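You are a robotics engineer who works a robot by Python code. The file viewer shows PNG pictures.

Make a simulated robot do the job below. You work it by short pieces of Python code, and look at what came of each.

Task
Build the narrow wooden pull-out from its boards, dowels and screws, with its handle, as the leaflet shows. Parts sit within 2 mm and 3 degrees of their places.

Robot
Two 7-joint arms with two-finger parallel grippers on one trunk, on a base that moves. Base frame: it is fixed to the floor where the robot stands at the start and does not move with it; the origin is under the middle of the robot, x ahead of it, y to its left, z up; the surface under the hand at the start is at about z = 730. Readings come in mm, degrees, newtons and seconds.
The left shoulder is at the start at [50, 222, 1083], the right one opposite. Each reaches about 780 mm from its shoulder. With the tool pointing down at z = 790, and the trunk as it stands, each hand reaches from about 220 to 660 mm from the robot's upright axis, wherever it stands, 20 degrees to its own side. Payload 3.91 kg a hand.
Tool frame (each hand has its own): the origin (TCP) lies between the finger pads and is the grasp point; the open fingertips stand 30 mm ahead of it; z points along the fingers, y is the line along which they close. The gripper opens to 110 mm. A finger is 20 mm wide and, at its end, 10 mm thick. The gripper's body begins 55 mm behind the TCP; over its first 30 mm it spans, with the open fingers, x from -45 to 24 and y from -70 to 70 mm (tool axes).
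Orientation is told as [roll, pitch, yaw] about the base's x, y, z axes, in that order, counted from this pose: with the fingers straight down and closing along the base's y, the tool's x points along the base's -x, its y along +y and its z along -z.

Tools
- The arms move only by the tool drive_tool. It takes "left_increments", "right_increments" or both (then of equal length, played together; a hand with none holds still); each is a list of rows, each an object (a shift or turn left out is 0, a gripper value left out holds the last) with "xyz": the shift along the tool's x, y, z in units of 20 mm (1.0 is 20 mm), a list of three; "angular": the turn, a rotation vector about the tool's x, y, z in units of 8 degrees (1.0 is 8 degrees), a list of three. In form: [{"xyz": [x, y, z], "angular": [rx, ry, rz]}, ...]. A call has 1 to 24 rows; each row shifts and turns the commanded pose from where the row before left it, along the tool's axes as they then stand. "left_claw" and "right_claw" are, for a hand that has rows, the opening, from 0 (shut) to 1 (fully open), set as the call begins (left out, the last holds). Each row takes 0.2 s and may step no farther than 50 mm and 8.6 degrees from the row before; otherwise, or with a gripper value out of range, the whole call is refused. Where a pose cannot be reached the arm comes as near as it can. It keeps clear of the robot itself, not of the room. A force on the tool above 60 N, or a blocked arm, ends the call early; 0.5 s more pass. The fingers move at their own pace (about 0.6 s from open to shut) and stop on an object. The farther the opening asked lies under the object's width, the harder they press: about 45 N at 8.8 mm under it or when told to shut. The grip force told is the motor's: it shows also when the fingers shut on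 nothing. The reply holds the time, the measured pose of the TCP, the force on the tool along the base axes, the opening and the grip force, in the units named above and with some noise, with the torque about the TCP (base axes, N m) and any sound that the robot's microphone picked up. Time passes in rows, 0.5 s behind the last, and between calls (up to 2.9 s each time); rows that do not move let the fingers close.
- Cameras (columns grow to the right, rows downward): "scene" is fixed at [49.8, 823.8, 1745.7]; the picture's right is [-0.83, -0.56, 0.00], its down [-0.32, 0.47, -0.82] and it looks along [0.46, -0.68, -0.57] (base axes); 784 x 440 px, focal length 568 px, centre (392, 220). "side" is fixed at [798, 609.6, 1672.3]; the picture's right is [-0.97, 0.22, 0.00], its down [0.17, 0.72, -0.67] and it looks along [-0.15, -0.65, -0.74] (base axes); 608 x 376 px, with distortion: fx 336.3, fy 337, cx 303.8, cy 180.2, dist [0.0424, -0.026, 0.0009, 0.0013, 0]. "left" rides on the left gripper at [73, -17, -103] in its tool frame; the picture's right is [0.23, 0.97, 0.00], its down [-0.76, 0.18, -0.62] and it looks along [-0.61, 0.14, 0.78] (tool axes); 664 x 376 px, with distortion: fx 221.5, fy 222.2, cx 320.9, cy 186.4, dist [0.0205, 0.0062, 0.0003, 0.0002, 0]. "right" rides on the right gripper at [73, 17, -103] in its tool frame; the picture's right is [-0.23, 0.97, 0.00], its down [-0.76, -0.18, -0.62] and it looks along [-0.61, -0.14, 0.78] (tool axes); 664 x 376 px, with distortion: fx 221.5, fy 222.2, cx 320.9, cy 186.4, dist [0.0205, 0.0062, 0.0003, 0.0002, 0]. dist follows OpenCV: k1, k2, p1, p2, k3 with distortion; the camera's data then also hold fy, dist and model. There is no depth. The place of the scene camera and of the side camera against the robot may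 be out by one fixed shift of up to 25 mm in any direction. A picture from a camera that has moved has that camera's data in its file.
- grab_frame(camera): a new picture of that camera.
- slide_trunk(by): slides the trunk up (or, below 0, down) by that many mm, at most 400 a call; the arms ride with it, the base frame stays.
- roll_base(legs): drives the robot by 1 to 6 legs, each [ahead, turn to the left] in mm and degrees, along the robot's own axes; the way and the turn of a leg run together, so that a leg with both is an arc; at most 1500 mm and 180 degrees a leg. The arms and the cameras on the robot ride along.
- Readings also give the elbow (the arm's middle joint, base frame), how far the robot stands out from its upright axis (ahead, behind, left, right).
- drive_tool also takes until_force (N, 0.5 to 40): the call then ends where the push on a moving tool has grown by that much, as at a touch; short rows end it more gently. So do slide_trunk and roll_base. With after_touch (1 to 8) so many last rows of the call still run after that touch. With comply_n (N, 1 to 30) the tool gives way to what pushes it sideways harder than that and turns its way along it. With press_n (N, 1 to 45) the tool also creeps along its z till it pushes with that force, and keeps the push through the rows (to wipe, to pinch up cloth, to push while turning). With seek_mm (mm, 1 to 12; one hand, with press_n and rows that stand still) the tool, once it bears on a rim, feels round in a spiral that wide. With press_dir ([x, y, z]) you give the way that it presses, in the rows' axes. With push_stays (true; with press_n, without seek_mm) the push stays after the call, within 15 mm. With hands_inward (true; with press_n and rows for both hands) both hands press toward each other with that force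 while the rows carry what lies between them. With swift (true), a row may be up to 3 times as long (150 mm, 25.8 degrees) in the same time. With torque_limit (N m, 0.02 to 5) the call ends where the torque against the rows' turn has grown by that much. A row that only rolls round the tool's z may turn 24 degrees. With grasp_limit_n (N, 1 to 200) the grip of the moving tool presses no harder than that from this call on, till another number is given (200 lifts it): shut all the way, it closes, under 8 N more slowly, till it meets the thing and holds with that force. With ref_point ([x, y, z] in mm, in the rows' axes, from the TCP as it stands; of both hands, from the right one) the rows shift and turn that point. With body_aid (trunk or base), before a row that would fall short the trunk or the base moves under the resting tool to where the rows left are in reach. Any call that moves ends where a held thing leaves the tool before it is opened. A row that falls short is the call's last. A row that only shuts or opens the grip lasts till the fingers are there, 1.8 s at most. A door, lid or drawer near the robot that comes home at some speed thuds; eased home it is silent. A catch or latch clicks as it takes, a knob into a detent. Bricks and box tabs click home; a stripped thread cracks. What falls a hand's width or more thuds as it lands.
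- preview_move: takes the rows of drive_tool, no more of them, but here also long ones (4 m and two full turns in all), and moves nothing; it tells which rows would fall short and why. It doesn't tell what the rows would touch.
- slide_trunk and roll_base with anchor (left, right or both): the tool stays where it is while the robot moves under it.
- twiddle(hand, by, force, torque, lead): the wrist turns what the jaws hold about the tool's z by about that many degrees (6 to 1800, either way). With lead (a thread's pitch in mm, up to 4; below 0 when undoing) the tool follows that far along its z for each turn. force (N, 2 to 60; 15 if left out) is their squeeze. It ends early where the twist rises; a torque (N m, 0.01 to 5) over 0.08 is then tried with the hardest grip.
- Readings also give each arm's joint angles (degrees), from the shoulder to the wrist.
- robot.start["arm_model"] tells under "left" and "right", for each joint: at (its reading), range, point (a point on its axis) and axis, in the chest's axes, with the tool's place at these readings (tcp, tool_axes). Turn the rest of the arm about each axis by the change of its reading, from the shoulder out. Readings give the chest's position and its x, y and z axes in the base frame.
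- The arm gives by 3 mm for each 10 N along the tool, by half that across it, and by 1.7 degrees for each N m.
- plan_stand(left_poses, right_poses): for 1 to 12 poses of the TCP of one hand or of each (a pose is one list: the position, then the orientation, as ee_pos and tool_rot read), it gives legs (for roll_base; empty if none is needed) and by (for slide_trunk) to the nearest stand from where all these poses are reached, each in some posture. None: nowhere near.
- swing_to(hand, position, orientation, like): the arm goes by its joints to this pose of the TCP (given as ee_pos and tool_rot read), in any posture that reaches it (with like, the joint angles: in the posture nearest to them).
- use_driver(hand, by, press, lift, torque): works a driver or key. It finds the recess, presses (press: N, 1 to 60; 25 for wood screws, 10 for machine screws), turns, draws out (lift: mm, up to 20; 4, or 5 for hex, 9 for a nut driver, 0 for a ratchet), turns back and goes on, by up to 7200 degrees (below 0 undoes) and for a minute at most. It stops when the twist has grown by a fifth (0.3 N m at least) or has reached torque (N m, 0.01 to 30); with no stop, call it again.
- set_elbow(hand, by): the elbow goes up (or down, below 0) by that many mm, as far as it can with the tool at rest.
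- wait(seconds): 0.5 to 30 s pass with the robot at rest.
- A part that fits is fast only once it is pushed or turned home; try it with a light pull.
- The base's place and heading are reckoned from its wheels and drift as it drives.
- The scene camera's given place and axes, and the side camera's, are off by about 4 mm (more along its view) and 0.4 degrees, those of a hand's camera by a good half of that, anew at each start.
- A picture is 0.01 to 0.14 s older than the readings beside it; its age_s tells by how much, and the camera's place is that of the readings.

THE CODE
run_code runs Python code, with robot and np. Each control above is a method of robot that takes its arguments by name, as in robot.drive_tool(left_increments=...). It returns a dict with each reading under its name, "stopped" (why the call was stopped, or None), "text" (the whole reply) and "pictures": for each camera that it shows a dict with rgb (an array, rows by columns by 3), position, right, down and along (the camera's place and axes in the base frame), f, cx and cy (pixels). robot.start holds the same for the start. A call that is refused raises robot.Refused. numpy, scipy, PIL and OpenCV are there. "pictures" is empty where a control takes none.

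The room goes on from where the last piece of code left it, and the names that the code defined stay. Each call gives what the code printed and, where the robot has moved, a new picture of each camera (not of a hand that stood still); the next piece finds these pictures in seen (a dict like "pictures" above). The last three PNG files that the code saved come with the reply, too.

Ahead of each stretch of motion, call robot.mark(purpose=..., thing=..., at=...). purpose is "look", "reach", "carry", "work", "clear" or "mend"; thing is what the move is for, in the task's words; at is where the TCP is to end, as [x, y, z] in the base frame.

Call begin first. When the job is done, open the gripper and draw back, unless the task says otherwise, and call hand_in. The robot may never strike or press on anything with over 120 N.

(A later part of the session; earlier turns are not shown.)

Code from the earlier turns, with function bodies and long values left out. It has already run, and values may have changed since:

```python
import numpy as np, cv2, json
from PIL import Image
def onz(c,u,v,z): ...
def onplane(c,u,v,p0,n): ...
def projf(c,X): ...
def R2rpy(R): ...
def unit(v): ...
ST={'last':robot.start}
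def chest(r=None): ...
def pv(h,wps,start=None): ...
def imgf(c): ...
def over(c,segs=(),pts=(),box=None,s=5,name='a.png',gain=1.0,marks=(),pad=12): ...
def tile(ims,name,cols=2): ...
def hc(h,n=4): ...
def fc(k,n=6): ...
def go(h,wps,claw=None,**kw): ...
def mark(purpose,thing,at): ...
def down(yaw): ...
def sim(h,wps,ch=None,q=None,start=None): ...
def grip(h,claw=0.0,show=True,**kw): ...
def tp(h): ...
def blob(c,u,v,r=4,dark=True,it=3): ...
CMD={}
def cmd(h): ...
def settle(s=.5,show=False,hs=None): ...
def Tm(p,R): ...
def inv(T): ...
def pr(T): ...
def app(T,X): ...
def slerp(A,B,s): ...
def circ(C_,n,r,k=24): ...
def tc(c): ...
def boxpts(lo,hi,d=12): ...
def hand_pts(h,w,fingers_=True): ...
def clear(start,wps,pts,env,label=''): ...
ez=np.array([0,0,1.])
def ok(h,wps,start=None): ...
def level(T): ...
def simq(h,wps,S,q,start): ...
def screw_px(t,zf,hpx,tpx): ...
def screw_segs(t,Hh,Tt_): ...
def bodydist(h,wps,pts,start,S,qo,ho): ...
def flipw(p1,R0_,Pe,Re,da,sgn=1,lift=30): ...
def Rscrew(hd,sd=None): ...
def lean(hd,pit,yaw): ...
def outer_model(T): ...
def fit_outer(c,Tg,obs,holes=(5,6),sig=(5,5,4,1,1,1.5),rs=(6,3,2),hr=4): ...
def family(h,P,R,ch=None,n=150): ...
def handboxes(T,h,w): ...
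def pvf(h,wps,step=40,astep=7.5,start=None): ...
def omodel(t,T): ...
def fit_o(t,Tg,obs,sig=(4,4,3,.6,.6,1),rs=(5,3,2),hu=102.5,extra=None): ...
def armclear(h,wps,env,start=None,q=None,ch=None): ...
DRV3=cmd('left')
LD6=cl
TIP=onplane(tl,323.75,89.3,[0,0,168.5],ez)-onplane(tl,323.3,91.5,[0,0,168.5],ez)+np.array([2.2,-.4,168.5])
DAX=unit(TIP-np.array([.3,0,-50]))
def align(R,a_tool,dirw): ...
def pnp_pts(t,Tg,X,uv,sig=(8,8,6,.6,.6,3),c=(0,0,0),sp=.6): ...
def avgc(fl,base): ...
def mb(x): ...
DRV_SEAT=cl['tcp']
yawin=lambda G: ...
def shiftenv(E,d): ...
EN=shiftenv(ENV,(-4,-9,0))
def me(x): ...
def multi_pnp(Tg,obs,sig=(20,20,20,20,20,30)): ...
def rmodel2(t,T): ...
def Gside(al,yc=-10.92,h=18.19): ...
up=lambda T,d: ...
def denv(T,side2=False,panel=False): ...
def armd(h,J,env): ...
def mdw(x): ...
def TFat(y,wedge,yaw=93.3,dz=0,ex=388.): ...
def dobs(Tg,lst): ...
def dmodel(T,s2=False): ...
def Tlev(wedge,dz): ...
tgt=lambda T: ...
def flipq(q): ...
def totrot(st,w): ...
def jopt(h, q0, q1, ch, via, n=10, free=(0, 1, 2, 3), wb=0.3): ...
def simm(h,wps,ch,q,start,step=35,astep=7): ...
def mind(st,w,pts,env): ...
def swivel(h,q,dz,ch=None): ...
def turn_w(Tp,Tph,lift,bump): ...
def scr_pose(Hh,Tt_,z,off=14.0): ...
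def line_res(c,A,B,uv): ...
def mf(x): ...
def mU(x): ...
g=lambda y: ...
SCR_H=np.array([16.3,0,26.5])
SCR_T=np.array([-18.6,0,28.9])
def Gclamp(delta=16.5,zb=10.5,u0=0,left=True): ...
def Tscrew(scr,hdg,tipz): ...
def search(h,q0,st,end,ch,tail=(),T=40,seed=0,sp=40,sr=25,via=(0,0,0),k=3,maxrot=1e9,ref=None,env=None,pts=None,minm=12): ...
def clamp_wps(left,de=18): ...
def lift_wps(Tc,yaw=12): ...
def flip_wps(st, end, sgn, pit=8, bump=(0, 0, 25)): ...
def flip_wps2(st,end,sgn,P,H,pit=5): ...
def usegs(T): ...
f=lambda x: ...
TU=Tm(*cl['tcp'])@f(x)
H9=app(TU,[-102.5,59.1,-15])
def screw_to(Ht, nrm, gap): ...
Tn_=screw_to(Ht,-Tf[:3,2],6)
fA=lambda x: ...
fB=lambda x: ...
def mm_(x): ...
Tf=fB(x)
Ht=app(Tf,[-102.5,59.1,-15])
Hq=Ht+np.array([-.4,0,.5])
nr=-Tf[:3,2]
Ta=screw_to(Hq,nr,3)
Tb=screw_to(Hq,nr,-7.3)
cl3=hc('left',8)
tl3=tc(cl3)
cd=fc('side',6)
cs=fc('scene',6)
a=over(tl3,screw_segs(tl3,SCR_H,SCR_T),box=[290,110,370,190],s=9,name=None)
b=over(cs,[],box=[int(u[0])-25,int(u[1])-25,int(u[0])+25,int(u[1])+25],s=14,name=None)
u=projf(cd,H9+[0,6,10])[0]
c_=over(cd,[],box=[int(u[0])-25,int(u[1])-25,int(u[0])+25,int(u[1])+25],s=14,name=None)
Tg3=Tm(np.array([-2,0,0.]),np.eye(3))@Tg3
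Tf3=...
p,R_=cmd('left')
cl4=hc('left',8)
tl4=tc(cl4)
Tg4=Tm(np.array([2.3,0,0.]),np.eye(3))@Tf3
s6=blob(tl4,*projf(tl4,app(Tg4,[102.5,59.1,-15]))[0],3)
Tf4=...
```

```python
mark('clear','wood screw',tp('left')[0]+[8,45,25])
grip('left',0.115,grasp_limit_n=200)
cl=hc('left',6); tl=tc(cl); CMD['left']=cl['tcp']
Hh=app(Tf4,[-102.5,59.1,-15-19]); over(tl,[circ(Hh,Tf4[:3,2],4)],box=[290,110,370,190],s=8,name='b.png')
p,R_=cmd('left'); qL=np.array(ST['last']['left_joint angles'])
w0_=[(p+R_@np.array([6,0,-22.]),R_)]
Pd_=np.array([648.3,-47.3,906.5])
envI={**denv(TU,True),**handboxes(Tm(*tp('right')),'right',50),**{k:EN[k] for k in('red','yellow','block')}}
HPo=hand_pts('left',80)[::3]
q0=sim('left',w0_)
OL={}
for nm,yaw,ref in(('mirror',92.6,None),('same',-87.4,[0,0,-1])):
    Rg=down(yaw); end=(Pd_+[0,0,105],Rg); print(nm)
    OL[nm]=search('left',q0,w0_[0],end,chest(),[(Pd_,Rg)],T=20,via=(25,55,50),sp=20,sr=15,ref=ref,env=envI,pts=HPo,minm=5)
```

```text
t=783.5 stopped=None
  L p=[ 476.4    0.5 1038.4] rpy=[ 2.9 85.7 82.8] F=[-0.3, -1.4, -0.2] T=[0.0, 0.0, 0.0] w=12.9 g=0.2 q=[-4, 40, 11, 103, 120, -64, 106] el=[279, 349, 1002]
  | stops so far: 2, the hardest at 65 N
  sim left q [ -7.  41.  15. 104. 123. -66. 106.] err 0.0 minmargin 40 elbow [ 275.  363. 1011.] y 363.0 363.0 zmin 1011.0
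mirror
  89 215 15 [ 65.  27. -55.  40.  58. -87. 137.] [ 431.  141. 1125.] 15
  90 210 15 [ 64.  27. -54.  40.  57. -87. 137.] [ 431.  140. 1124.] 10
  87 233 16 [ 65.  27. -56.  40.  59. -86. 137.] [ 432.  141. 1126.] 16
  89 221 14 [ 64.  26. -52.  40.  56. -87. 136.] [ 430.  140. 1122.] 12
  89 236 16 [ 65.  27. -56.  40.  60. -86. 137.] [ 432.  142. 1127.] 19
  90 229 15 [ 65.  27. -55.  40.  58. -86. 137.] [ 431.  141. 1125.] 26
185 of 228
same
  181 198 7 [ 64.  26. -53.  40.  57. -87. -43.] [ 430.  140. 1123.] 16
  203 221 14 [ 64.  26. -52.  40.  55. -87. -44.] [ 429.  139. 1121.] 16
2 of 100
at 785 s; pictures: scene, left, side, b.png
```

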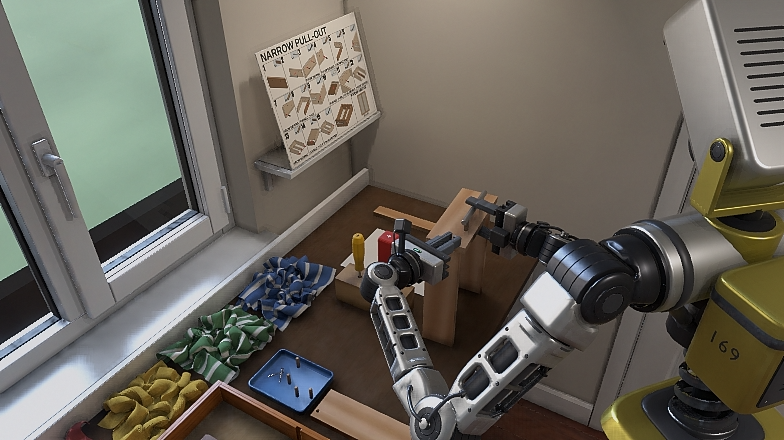

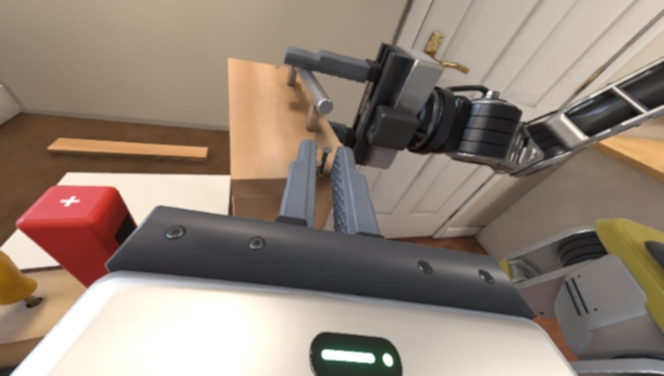

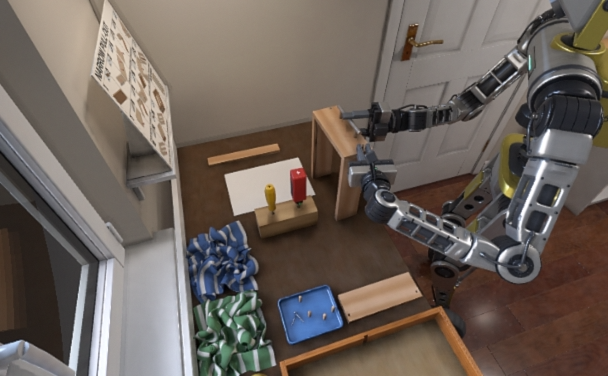

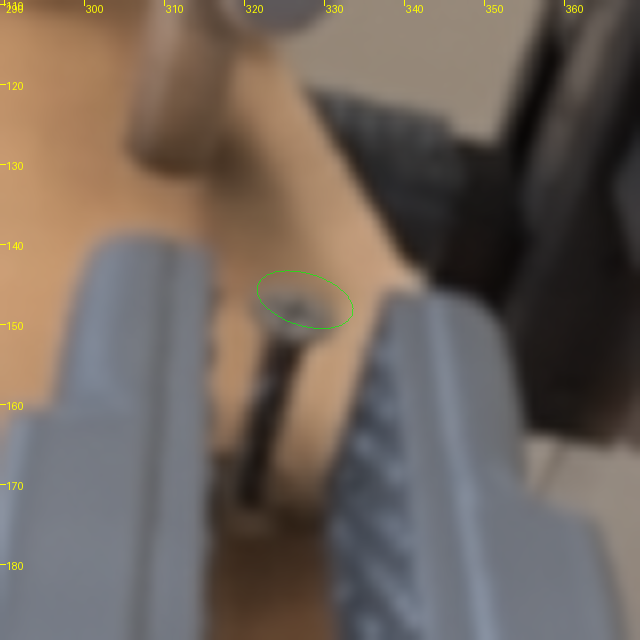

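```python
Rg=down(92.6); k=max(OL['mirror'][:12],key=lambda k:min(mind(w0_[0],k['w'],HPo,envI),30)-k['len']/20); print(k['len'],k['rot'],mind(w0_[0],k['w'],HPo,envI),[p.round() for p,_ in k['w']])
for yaw in(92.6,70,50):
    Re=down(yaw); w=[(Pd_+[0,0,100],Rg),(np.array([625,-45,1130.]),slerp(Rg,Re,.4)),(np.array([560,-36,1228.]),slerp(Rg,Re,.8)),(np.array([471,-27,1218.]),Re),(np.array([471,-27,1185.]),Re)]
    q,e,mm,els=simm('left',w,chest(),k['q'],(Pd_,Rg)); print(yaw,q.round(),round(e,1),round(mm),els[-1].round())
clear((Pd_,Rg),[(Pd_+[0,0,100],Rg)],hand_pts('left',80),{k_:v for k_,v in envI.items() if k_ not in('red',)},'grip')
wD=w0_+k['w']; assert ok('left',wD+[(Pd_,Rg)])
mark('reach','electric driver',Pd_)
go('left',w0_,ease=False,show=False)
go('left',k['w'],claw=0.72,pad=1)
cl=hc('left',8); tl=tc(cl)
over(tl,[],box=[200,20,480,230],s=4,name='a.png')
```

```text
229 90 25.672572477619937 [array([ 530.,   38., 1070.]), array([ 575.,   31., 1072.]), array([ 614.,    3., 1053.]), array([ 648.,  -47., 1012.])]
92.6 [ 142.   40. -135.   99.  126.  -81.  170.] 0.0 2 [ 393.  249. 1409.]
70 [ 103.   49.  -79.   99.  102. -108.  160.] 0.0 2 [ 449.  245. 1281.]
50 [ 102.   49.  -79.   99.  102. -108.  140.] 0.0 2 [ 449.  245. 1280.]
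  clear grip {'front': (41, [648, -47, 940]), 'side2': (47, [648, -47, 951]), 'yellow': (13, [648, -47, 906])}
t=790.8 stopped=None
  L p=[ 648.8  -48.3 1011.1] rpy=[-0.1  0.3 92.5] F=[-0.7, -0.2, 0.4] T=[-0.01, -0.02, -0.01] w=78.8 g=0.1 q=[71, 30, -50, 49, 58, -100, 140] el=[446, 151, 1158]
  | stops so far: 2, the hardest at 65 N
  err left [-0.51  0.96  0.39] 0.31
at 792 s; pictures: scene, left, side, a.png
```

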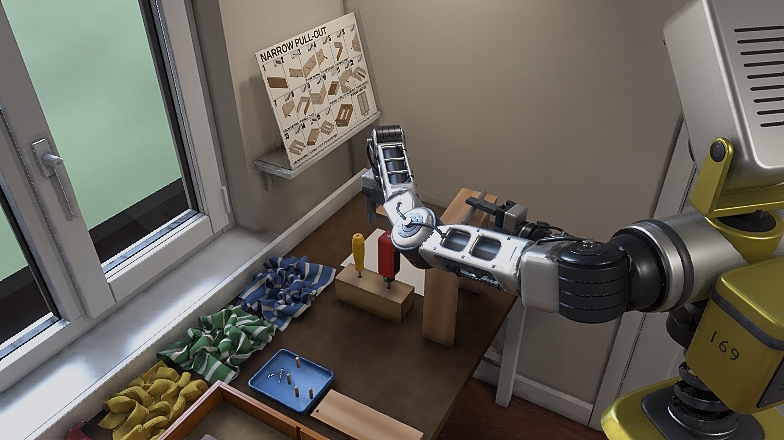

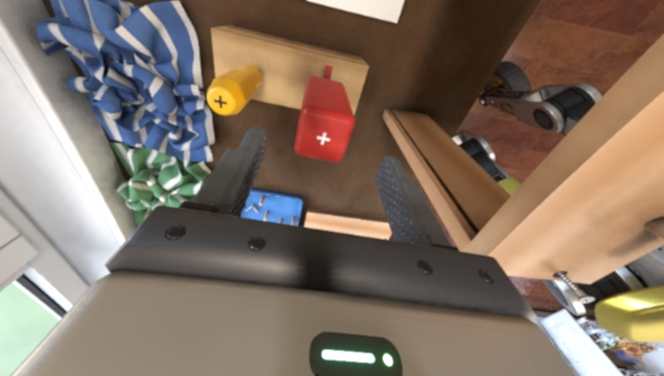

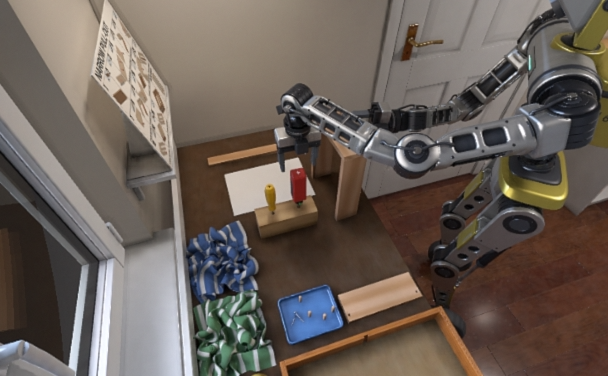

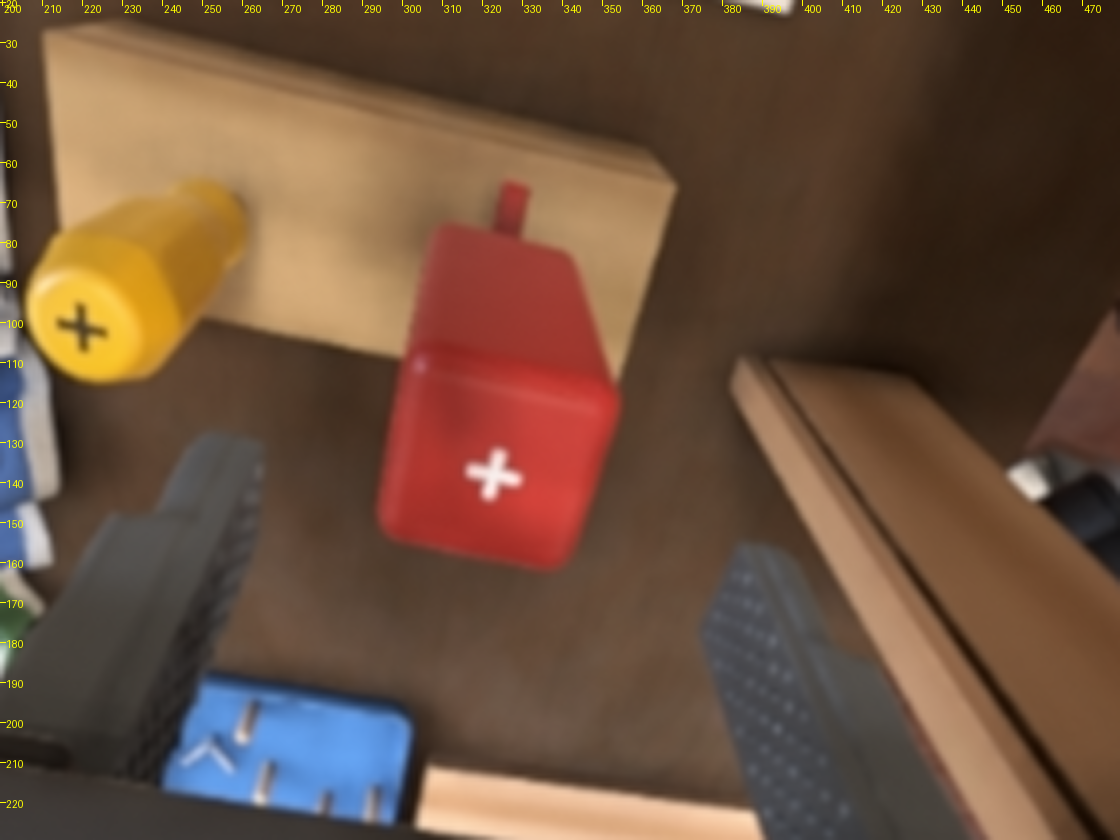

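```python
import inspect
cs=fc('scene'); cd=fc('side'); cl=hc('left'); cr=hc('right')
for k,c in (('s',cs),('d',cd),('l',cl)):
    Image.fromarray(np.clip(imgf(c),0,255).astype(np.uint8)).resize((c['rgb'].shape[1]*2,c['rgb'].shape[0]*2),Image.BICUBIC).save(k+'.png')
print(tp('left')[0],R2rpy(tp('left')[1]),Pd_,R2rpy(Rg))
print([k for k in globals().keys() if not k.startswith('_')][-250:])
```

```text
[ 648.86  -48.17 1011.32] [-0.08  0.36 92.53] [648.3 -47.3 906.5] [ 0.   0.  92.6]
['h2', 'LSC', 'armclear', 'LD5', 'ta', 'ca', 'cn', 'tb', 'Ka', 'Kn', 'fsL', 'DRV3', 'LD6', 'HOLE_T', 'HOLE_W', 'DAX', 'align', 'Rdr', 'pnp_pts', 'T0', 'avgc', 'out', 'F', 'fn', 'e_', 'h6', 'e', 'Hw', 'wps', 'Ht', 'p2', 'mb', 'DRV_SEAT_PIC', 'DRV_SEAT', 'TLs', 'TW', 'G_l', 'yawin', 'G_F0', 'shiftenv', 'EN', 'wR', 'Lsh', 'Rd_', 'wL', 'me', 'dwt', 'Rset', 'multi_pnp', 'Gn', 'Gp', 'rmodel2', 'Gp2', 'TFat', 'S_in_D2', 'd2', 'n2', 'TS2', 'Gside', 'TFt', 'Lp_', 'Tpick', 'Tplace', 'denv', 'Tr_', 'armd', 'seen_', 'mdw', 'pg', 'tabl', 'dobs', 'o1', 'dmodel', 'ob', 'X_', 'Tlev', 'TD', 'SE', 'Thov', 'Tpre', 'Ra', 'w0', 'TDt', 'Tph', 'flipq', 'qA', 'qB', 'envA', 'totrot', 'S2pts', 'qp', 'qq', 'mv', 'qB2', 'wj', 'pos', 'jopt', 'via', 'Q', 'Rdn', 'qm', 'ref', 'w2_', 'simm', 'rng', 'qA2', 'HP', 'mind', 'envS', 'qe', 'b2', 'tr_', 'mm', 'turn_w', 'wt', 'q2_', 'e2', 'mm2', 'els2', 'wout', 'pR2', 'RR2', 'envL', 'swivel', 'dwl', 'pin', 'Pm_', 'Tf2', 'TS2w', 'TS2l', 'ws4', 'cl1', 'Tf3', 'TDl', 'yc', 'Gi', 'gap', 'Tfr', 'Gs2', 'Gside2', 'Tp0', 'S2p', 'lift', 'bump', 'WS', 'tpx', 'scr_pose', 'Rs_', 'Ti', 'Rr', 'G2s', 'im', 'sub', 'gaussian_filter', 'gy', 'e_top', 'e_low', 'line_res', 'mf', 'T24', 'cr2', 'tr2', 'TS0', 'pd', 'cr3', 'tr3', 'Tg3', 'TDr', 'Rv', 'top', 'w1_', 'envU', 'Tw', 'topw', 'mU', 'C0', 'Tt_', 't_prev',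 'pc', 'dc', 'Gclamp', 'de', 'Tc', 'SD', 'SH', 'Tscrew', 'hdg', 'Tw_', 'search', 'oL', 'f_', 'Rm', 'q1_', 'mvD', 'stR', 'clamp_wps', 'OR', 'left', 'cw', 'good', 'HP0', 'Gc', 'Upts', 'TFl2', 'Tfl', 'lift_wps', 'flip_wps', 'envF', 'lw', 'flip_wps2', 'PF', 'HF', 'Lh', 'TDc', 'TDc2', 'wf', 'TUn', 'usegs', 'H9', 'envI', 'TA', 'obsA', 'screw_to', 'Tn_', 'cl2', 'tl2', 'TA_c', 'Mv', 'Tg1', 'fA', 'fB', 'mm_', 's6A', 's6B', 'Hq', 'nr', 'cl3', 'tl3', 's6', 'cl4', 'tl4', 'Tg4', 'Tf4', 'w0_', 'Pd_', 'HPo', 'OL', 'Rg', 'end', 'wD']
at 795 s; pictures: s.png, d.png, l.png
```

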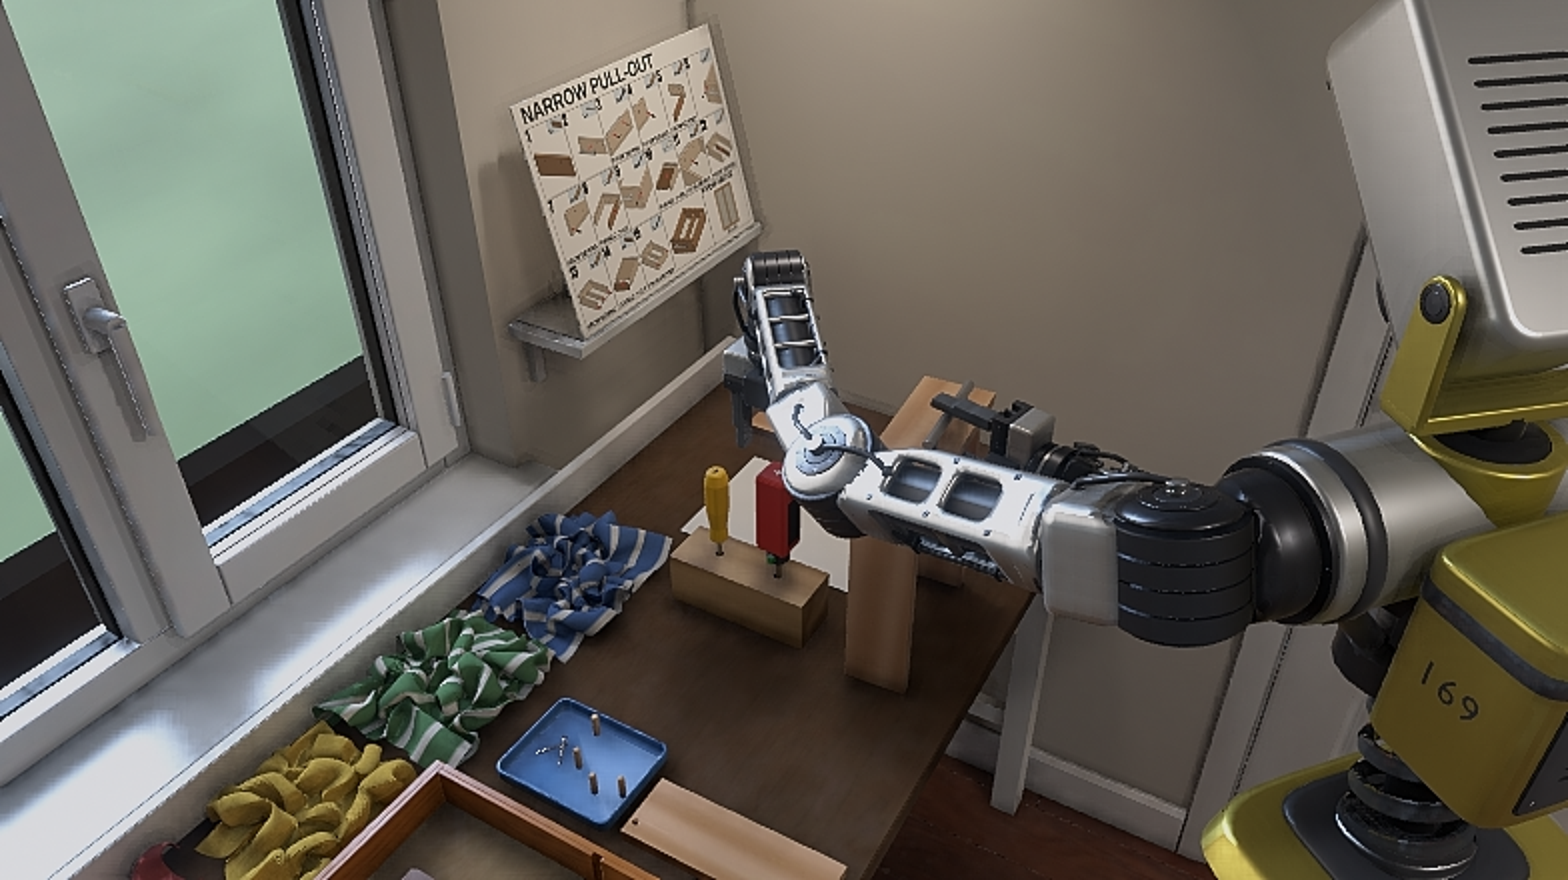

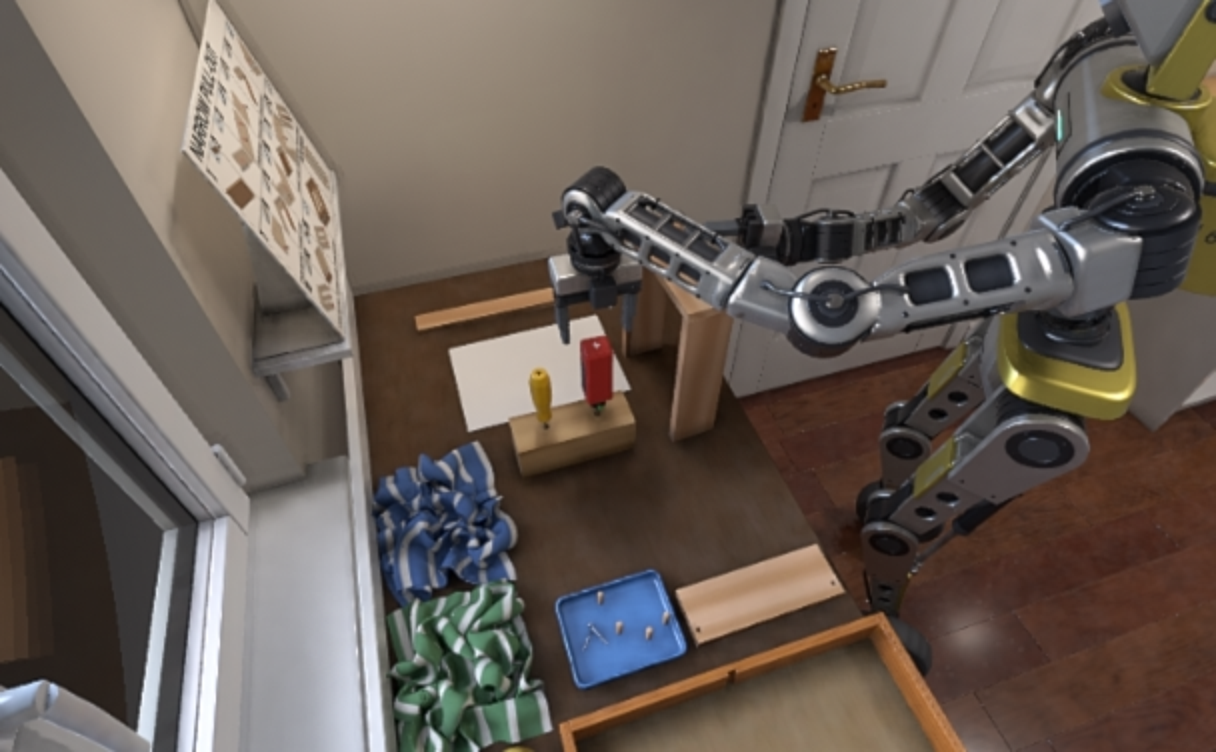

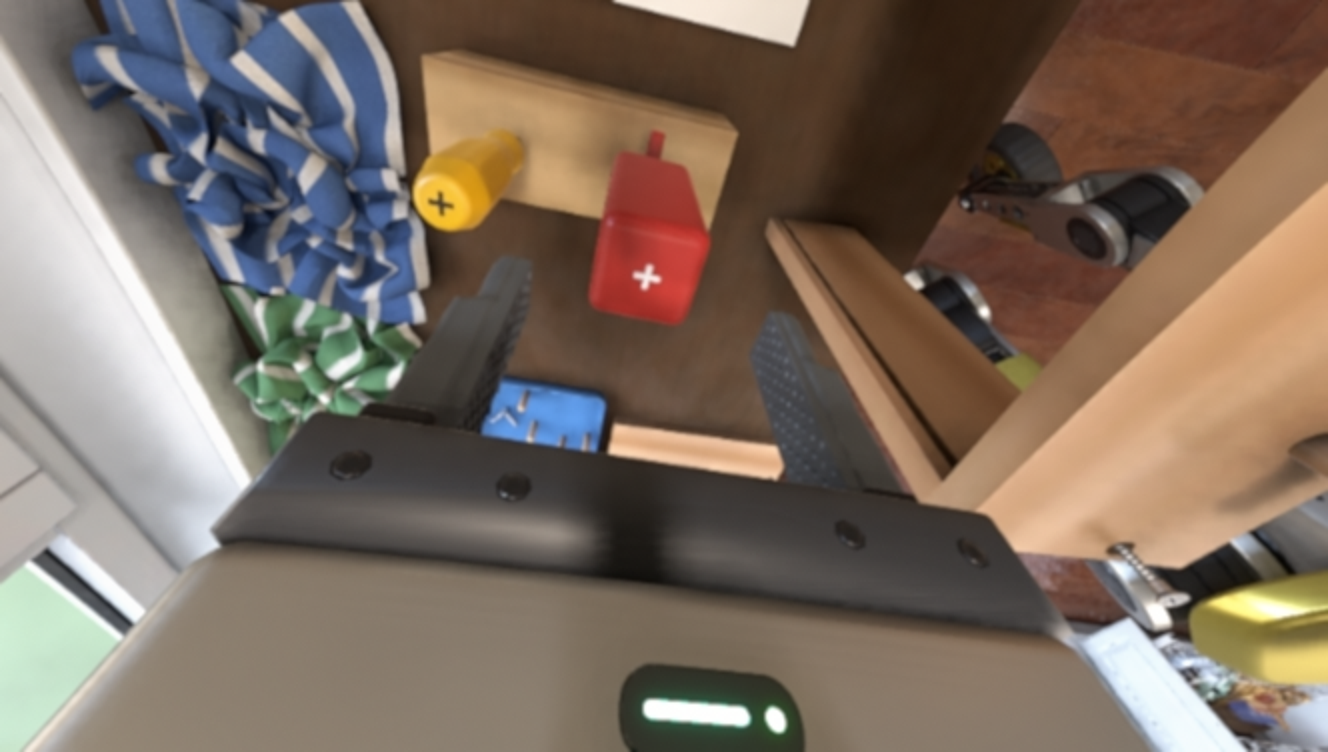

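```python
print(onz(cl,323.2,138.1,957),onz(cl,323.2,138.1,955))
print(EN.keys() if isinstance(EN,dict) else type(EN)); print(TIP,DAX,H9)
print(DRV_SEAT)
```

```text
[649.34 -48.74 957.  ] [649.07 -47.8  955.  ]
dict_keys(['table', 'wall', 'block', 'yellow', 'red', 'frame', 'tray', 'sides', 'back'])
[  4.64  -0.45 168.5 ] [ 0.02 -0.    1.  ] [ 471.2   -26.82 1024.11]
(array([646.59, -47.78, 907.76]), array([[-0.05,  1.  ,  0.  ],
       [ 1.  ,  0.05, -0.02],
       [-0.02,  0.  , -1.  ]]))
at 795 s; pictures: none, as the robot has not moved
```

```python
Pd_=np.array([648.8,-47.5,906.5])
mark('reach','electric driver',Pd_)
assert ok('left',[(Pd_,Rg)])
r=go('left',[(Pd_,Rg)],step=25)
if not r['stopped']:
    r=grip('left',0.0)
cl=hc('left'); over(cl,box=[200,40,460,260],s=4,name='a.png')
```

```text
t=797.2 stopped=None
  L p=[648.6 -48.7 906.1] rpy=[ 0.1  0.3 92.5] F=[0.1, -0.8, -0.2] T=[0.0, -0.01, -0.03] w=78.8 g=0.0 q=[64, 26, -50, 39, 55, -87, 136] el=[427, 137, 1118]
  | stops so far: 2, the hardest at 65 N
  err left [0.19 1.22 0.43] 0.29
t=798.3 stopped=None
  L p=[648.5 -48.6 906.1] rpy=[ 0.1  0.3 92.5] F=[0.2, 0.0, 0.4] T=[-0.01, 0.03, -0.01] w=41.9 g=44.9 q=[64, 26, -50, 39, 55, -87, 136] el=[427, 137, 1118]
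  | stops so far: 2, the hardest at 65 N
at 799 s; pictures: scene, left, side, a.png
```

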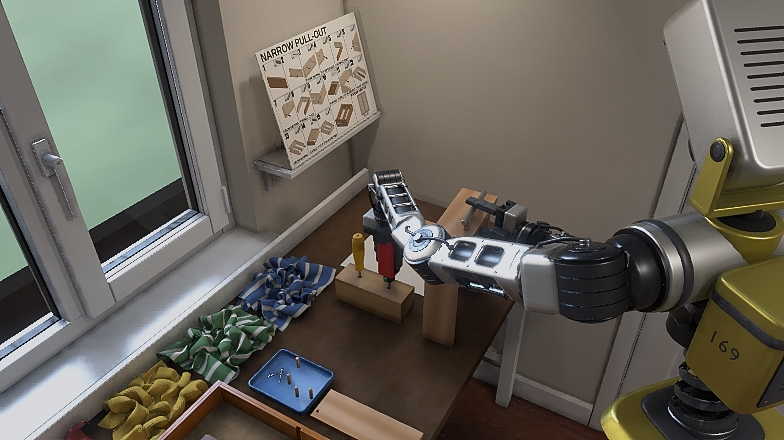

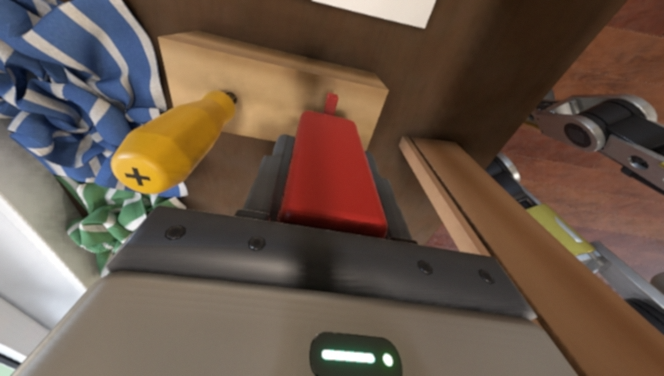

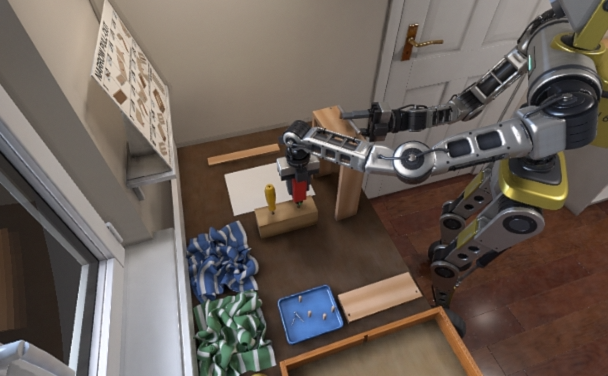

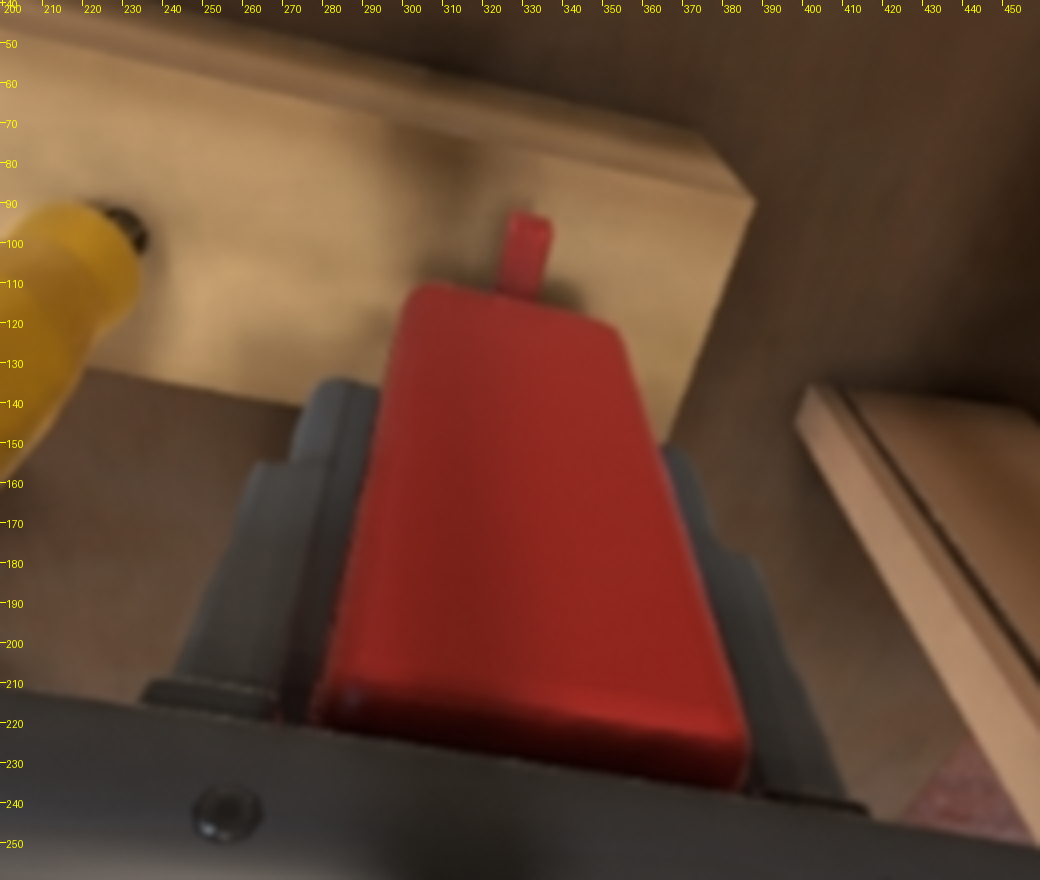

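```python
DRV_SEAT2=tp('left'); DRV_SEAT2_PIC=cl; DRV_SEAT2_CMD=cmd('left')
mark('carry','electric driver',[471,-27,1217])
p,R=cmd('left')
r=go('left',[(p+[0,0,105],R)],step=22)
cl=hc('left'); cs=fc('scene'); cd=fc('side')
a=over(cl,box=[280,60,380,140],s=9,name=None,gain=1.2)
Tt=Tm(*tp('left')); sg=[[app(Tt,[0,0,60]),app(Tt,[0,0,168.5])]] if False else []
pt=tp('left')[0]+tp('left')[1]@np.array([0,0,168.5]); 
u,v=projf(cs,pt)[0].astype(int); b=over(cs,pts=[pt],box=[u-40,v-60,u+40,v+20],s=9,name=None,gain=1.4)
u,v=projf(cd,pt)[0].astype(int); c=over(cd,pts=[pt],box=[u-40,v-60,u+40,v+20],s=9,name=None,gain=1.4)
a.save('a.png'); tile([b,c],'b.png')
DRV_OUT2=dict(cl=cl,cs=cs,cd=cd,tcp=tp('left'))
print(projf(cl,pt))
```

```text
t=800.4 stopped=None
  L p=[ 649.8  -46.7 1011.7] rpy=[-0.1  0.4 92.6] F=[0.2, 0.2, -2.8] T=[-0.01, 0.0, 0.05] w=41.9 g=44.9 q=[71, 30, -50, 49, 58, -100, 140] el=[446, 152, 1157]
  | stops so far: 2, the hardest at 65 N
  err left [-0.98 -0.83 -0.23] 0.36
[[322.97  93.36]]
at 802 s; pictures: scene, left, side, a.png, b.png
```

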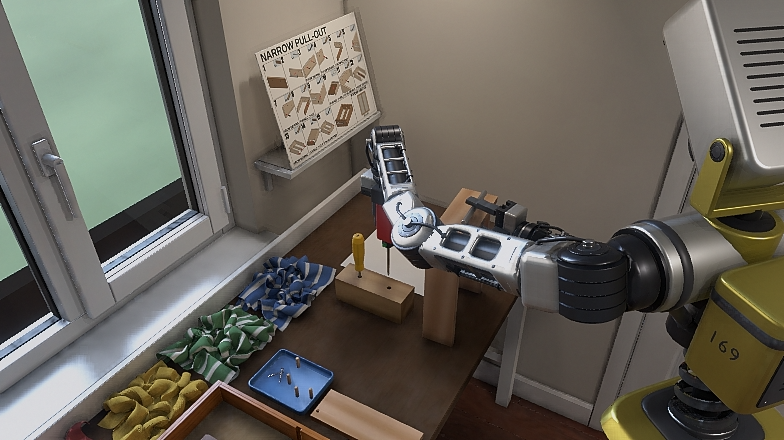

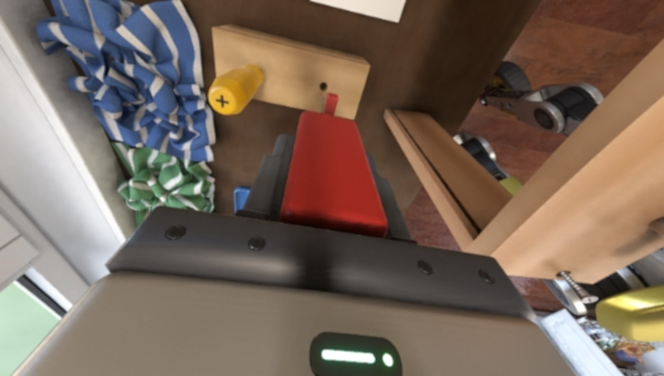

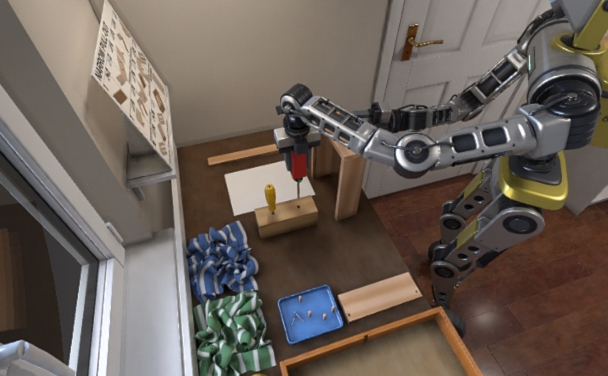

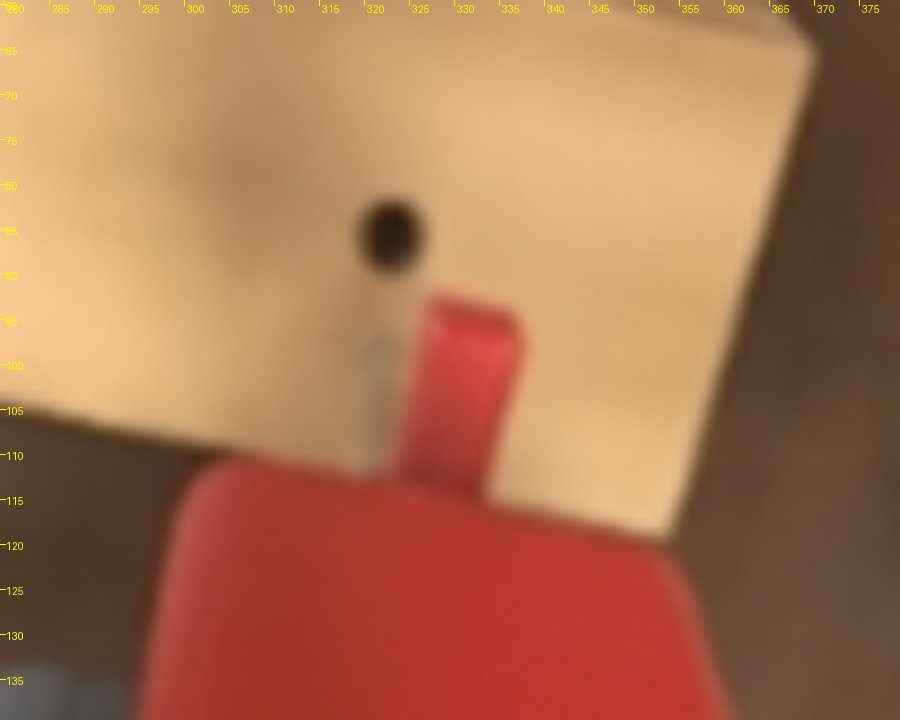

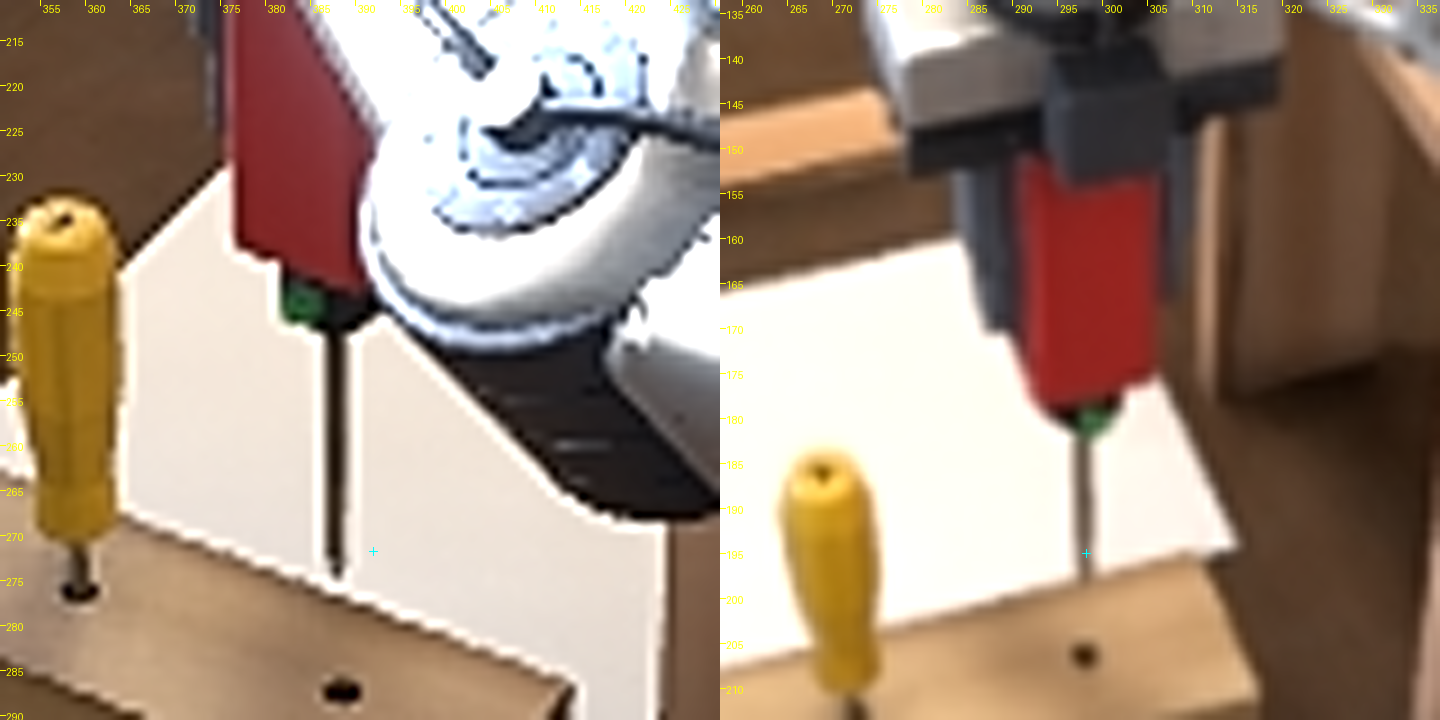

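```python
Hn=onz(cl,323.0,85.7,799); print('hole',Hn)
Ts=Tm(*DRV_SEAT2); print('hole in seat tool',app(inv(Ts),Hn) if True else None, 'top', app(inv(Ts),np.array([649.1,-47.9,956.])))
tl=tc(cl)
for px in [(322.2,92.5),(322,95),(321.9,96)]:
    print(px,onplane(tl,*px,[0,0,167],ez),onplane(tl,*px,[0,0,160],ez))
print(projf(tl,[[0,0,167],[-2,0,167],[-2,-0.5,167],[-2,-.5,120],[-2,-.5,100]]))
print(type(DRV3),type(LD6), DRV3.keys() if isinstance(DRV3,dict) else '', LD6.keys() if isinstance(LD6,dict) else '')
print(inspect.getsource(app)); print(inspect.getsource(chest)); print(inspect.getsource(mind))
```

```text
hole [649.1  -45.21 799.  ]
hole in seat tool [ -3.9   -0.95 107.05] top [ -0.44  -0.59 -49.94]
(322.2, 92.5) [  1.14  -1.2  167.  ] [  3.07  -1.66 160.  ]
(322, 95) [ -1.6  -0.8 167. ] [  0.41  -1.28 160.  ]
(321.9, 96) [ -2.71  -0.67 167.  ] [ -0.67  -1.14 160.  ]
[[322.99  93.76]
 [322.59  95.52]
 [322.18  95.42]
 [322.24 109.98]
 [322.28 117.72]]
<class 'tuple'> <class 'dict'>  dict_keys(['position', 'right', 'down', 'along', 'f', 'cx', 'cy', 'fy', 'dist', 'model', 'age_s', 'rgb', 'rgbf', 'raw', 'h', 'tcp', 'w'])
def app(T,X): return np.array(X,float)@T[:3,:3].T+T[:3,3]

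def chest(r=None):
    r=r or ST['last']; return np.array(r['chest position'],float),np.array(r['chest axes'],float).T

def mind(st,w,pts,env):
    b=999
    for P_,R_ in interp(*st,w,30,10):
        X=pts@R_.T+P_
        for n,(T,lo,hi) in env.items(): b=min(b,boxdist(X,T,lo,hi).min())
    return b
at 802 s; pictures: none, as the robot has not moved
```

```python
TIP=np.array([-1.0,-0.9,167.]); DAX=unit(np.array([-0.005,0,1.]))
print(TU.round(2)); print(H9)
head=np.array([H9[0],H9[1],1042.])
ch=chest(); q0=ST['last']['left_joint angles']
for yaw in (50,60,70):
    Rs=down(yaw); end=head+[0,0,28]-Rs@TIP
    w=[(np.array([628,-45,1130.]),down(88)),(np.array([565,-37,1230.]),down((88+yaw)/2)),(end,Rs)]
    q,e,mm,els=simm('left',w+[(end-[0,0,48],Rs)],ch,q0,cmd('left')); print(yaw,q.round(),e,mm,els[-1].round(),pv('left',w+[(end-[0,0,48],Rs)],cmd('left')))
envU_=denv(TU,True); envU_.update(handboxes(Tm(*tp('right')),'right',50)); envU_['yellow']=EN['yellow']
dpts=np.vstack([boxpts((-22,-21,-50),(22,21,70)),np.array([[0,0,z] for z in range(70,168,8)])])
clear(cmd('left'),w,np.vstack([dpts,hand_pts('left',42)]),envU_)
```

```text
[[   0.14   -0.99   -0.    544.18]
 [  -0.99   -0.14   -0.   -119.93]
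 [   0.      0.     -1.   1008.95]
 [   0.      0.      0.      1.  ]]
[ 471.2   -26.82 1024.11]
50 [ 105.   49.  -82.   99.  103. -107.  140.] 0.012423584051144645 2.0 [ 449.  246. 1288.] every row is in reach
60 [ 105.   49.  -82.   99.  103. -107.  150.] 0.012423584051144645 2.0 [ 449.  246. 1288.] every row is in reach
70 [ 105.   49.  -82.   99.  103. -107.  160.] 0.012423584051144645 2.0 [ 449.  246. 1288.] every row is in reach
  clear  {'front': (43, [529, -33, 1233]), 'handle': (35, [482, -29, 1236]), 'side2': (58, [529, -33, 1233]), 'yellow': (52, [649, -48, 1012])}
at 804 s; pictures: scene, side
```

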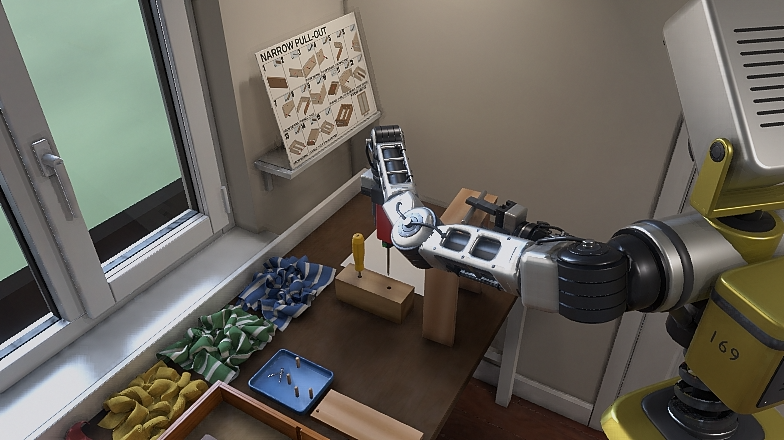

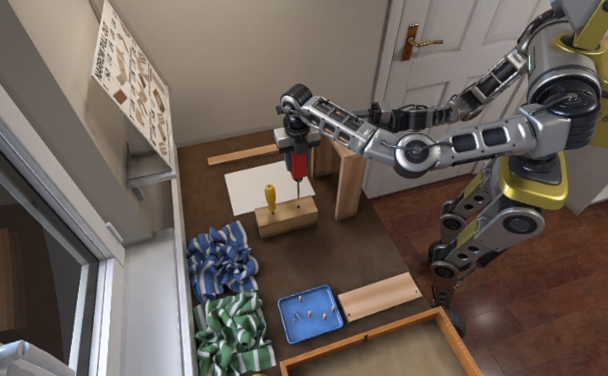

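```python
Rs=down(60); end=head+[0,0,26]-Rs@TIP
w=[(np.array([628,-45,1130.]),down(88)),(np.array([565,-37,1230.]),down(74)),(end,Rs)]
assert ok('left',w,cmd('left'))
r=go('left',w,step=32)
cl=hc('left',6); cs=fc('scene'); cd=fc('side')
a=over(cl,box=[280,50,380,130],s=9,name='a.png',gain=1.0,pts=[head,H9])
pt=tp('left')[0]+tp('left')[1]@TIP
u,v=projf(cs,pt)[0].astype(int); b=over(cs,pts=[pt,head],box=[u-40,v-40,u+40,v+40],s=9,name=None,gain=1.2)
u,v=projf(cd,pt)[0].astype(int); c=over(cd,pts=[pt,head],box=[u-40,v-40,u+40,v+40],s=9,name=None,gain=1.2)
tile([b,c],'b.png')
```

```text
t=809.4 stopped=None
  L p=[ 470.8  -26.7 1234.2] rpy=[-0.5  0.3 60. ] F=[0.3, 0.0, -3.7] T=[-0.01, 0.02, -0.01] w=41.9 g=45.5 q=[117, 47, -90, 94, 110, -108, 147] el=[434, 247, 1326]
  | stops so far: 2, the hardest at 65 N
  err left [-0.85 -0.57  0.79] 0.6
at 811 s; pictures: scene, left, side, a.png, b.png
```

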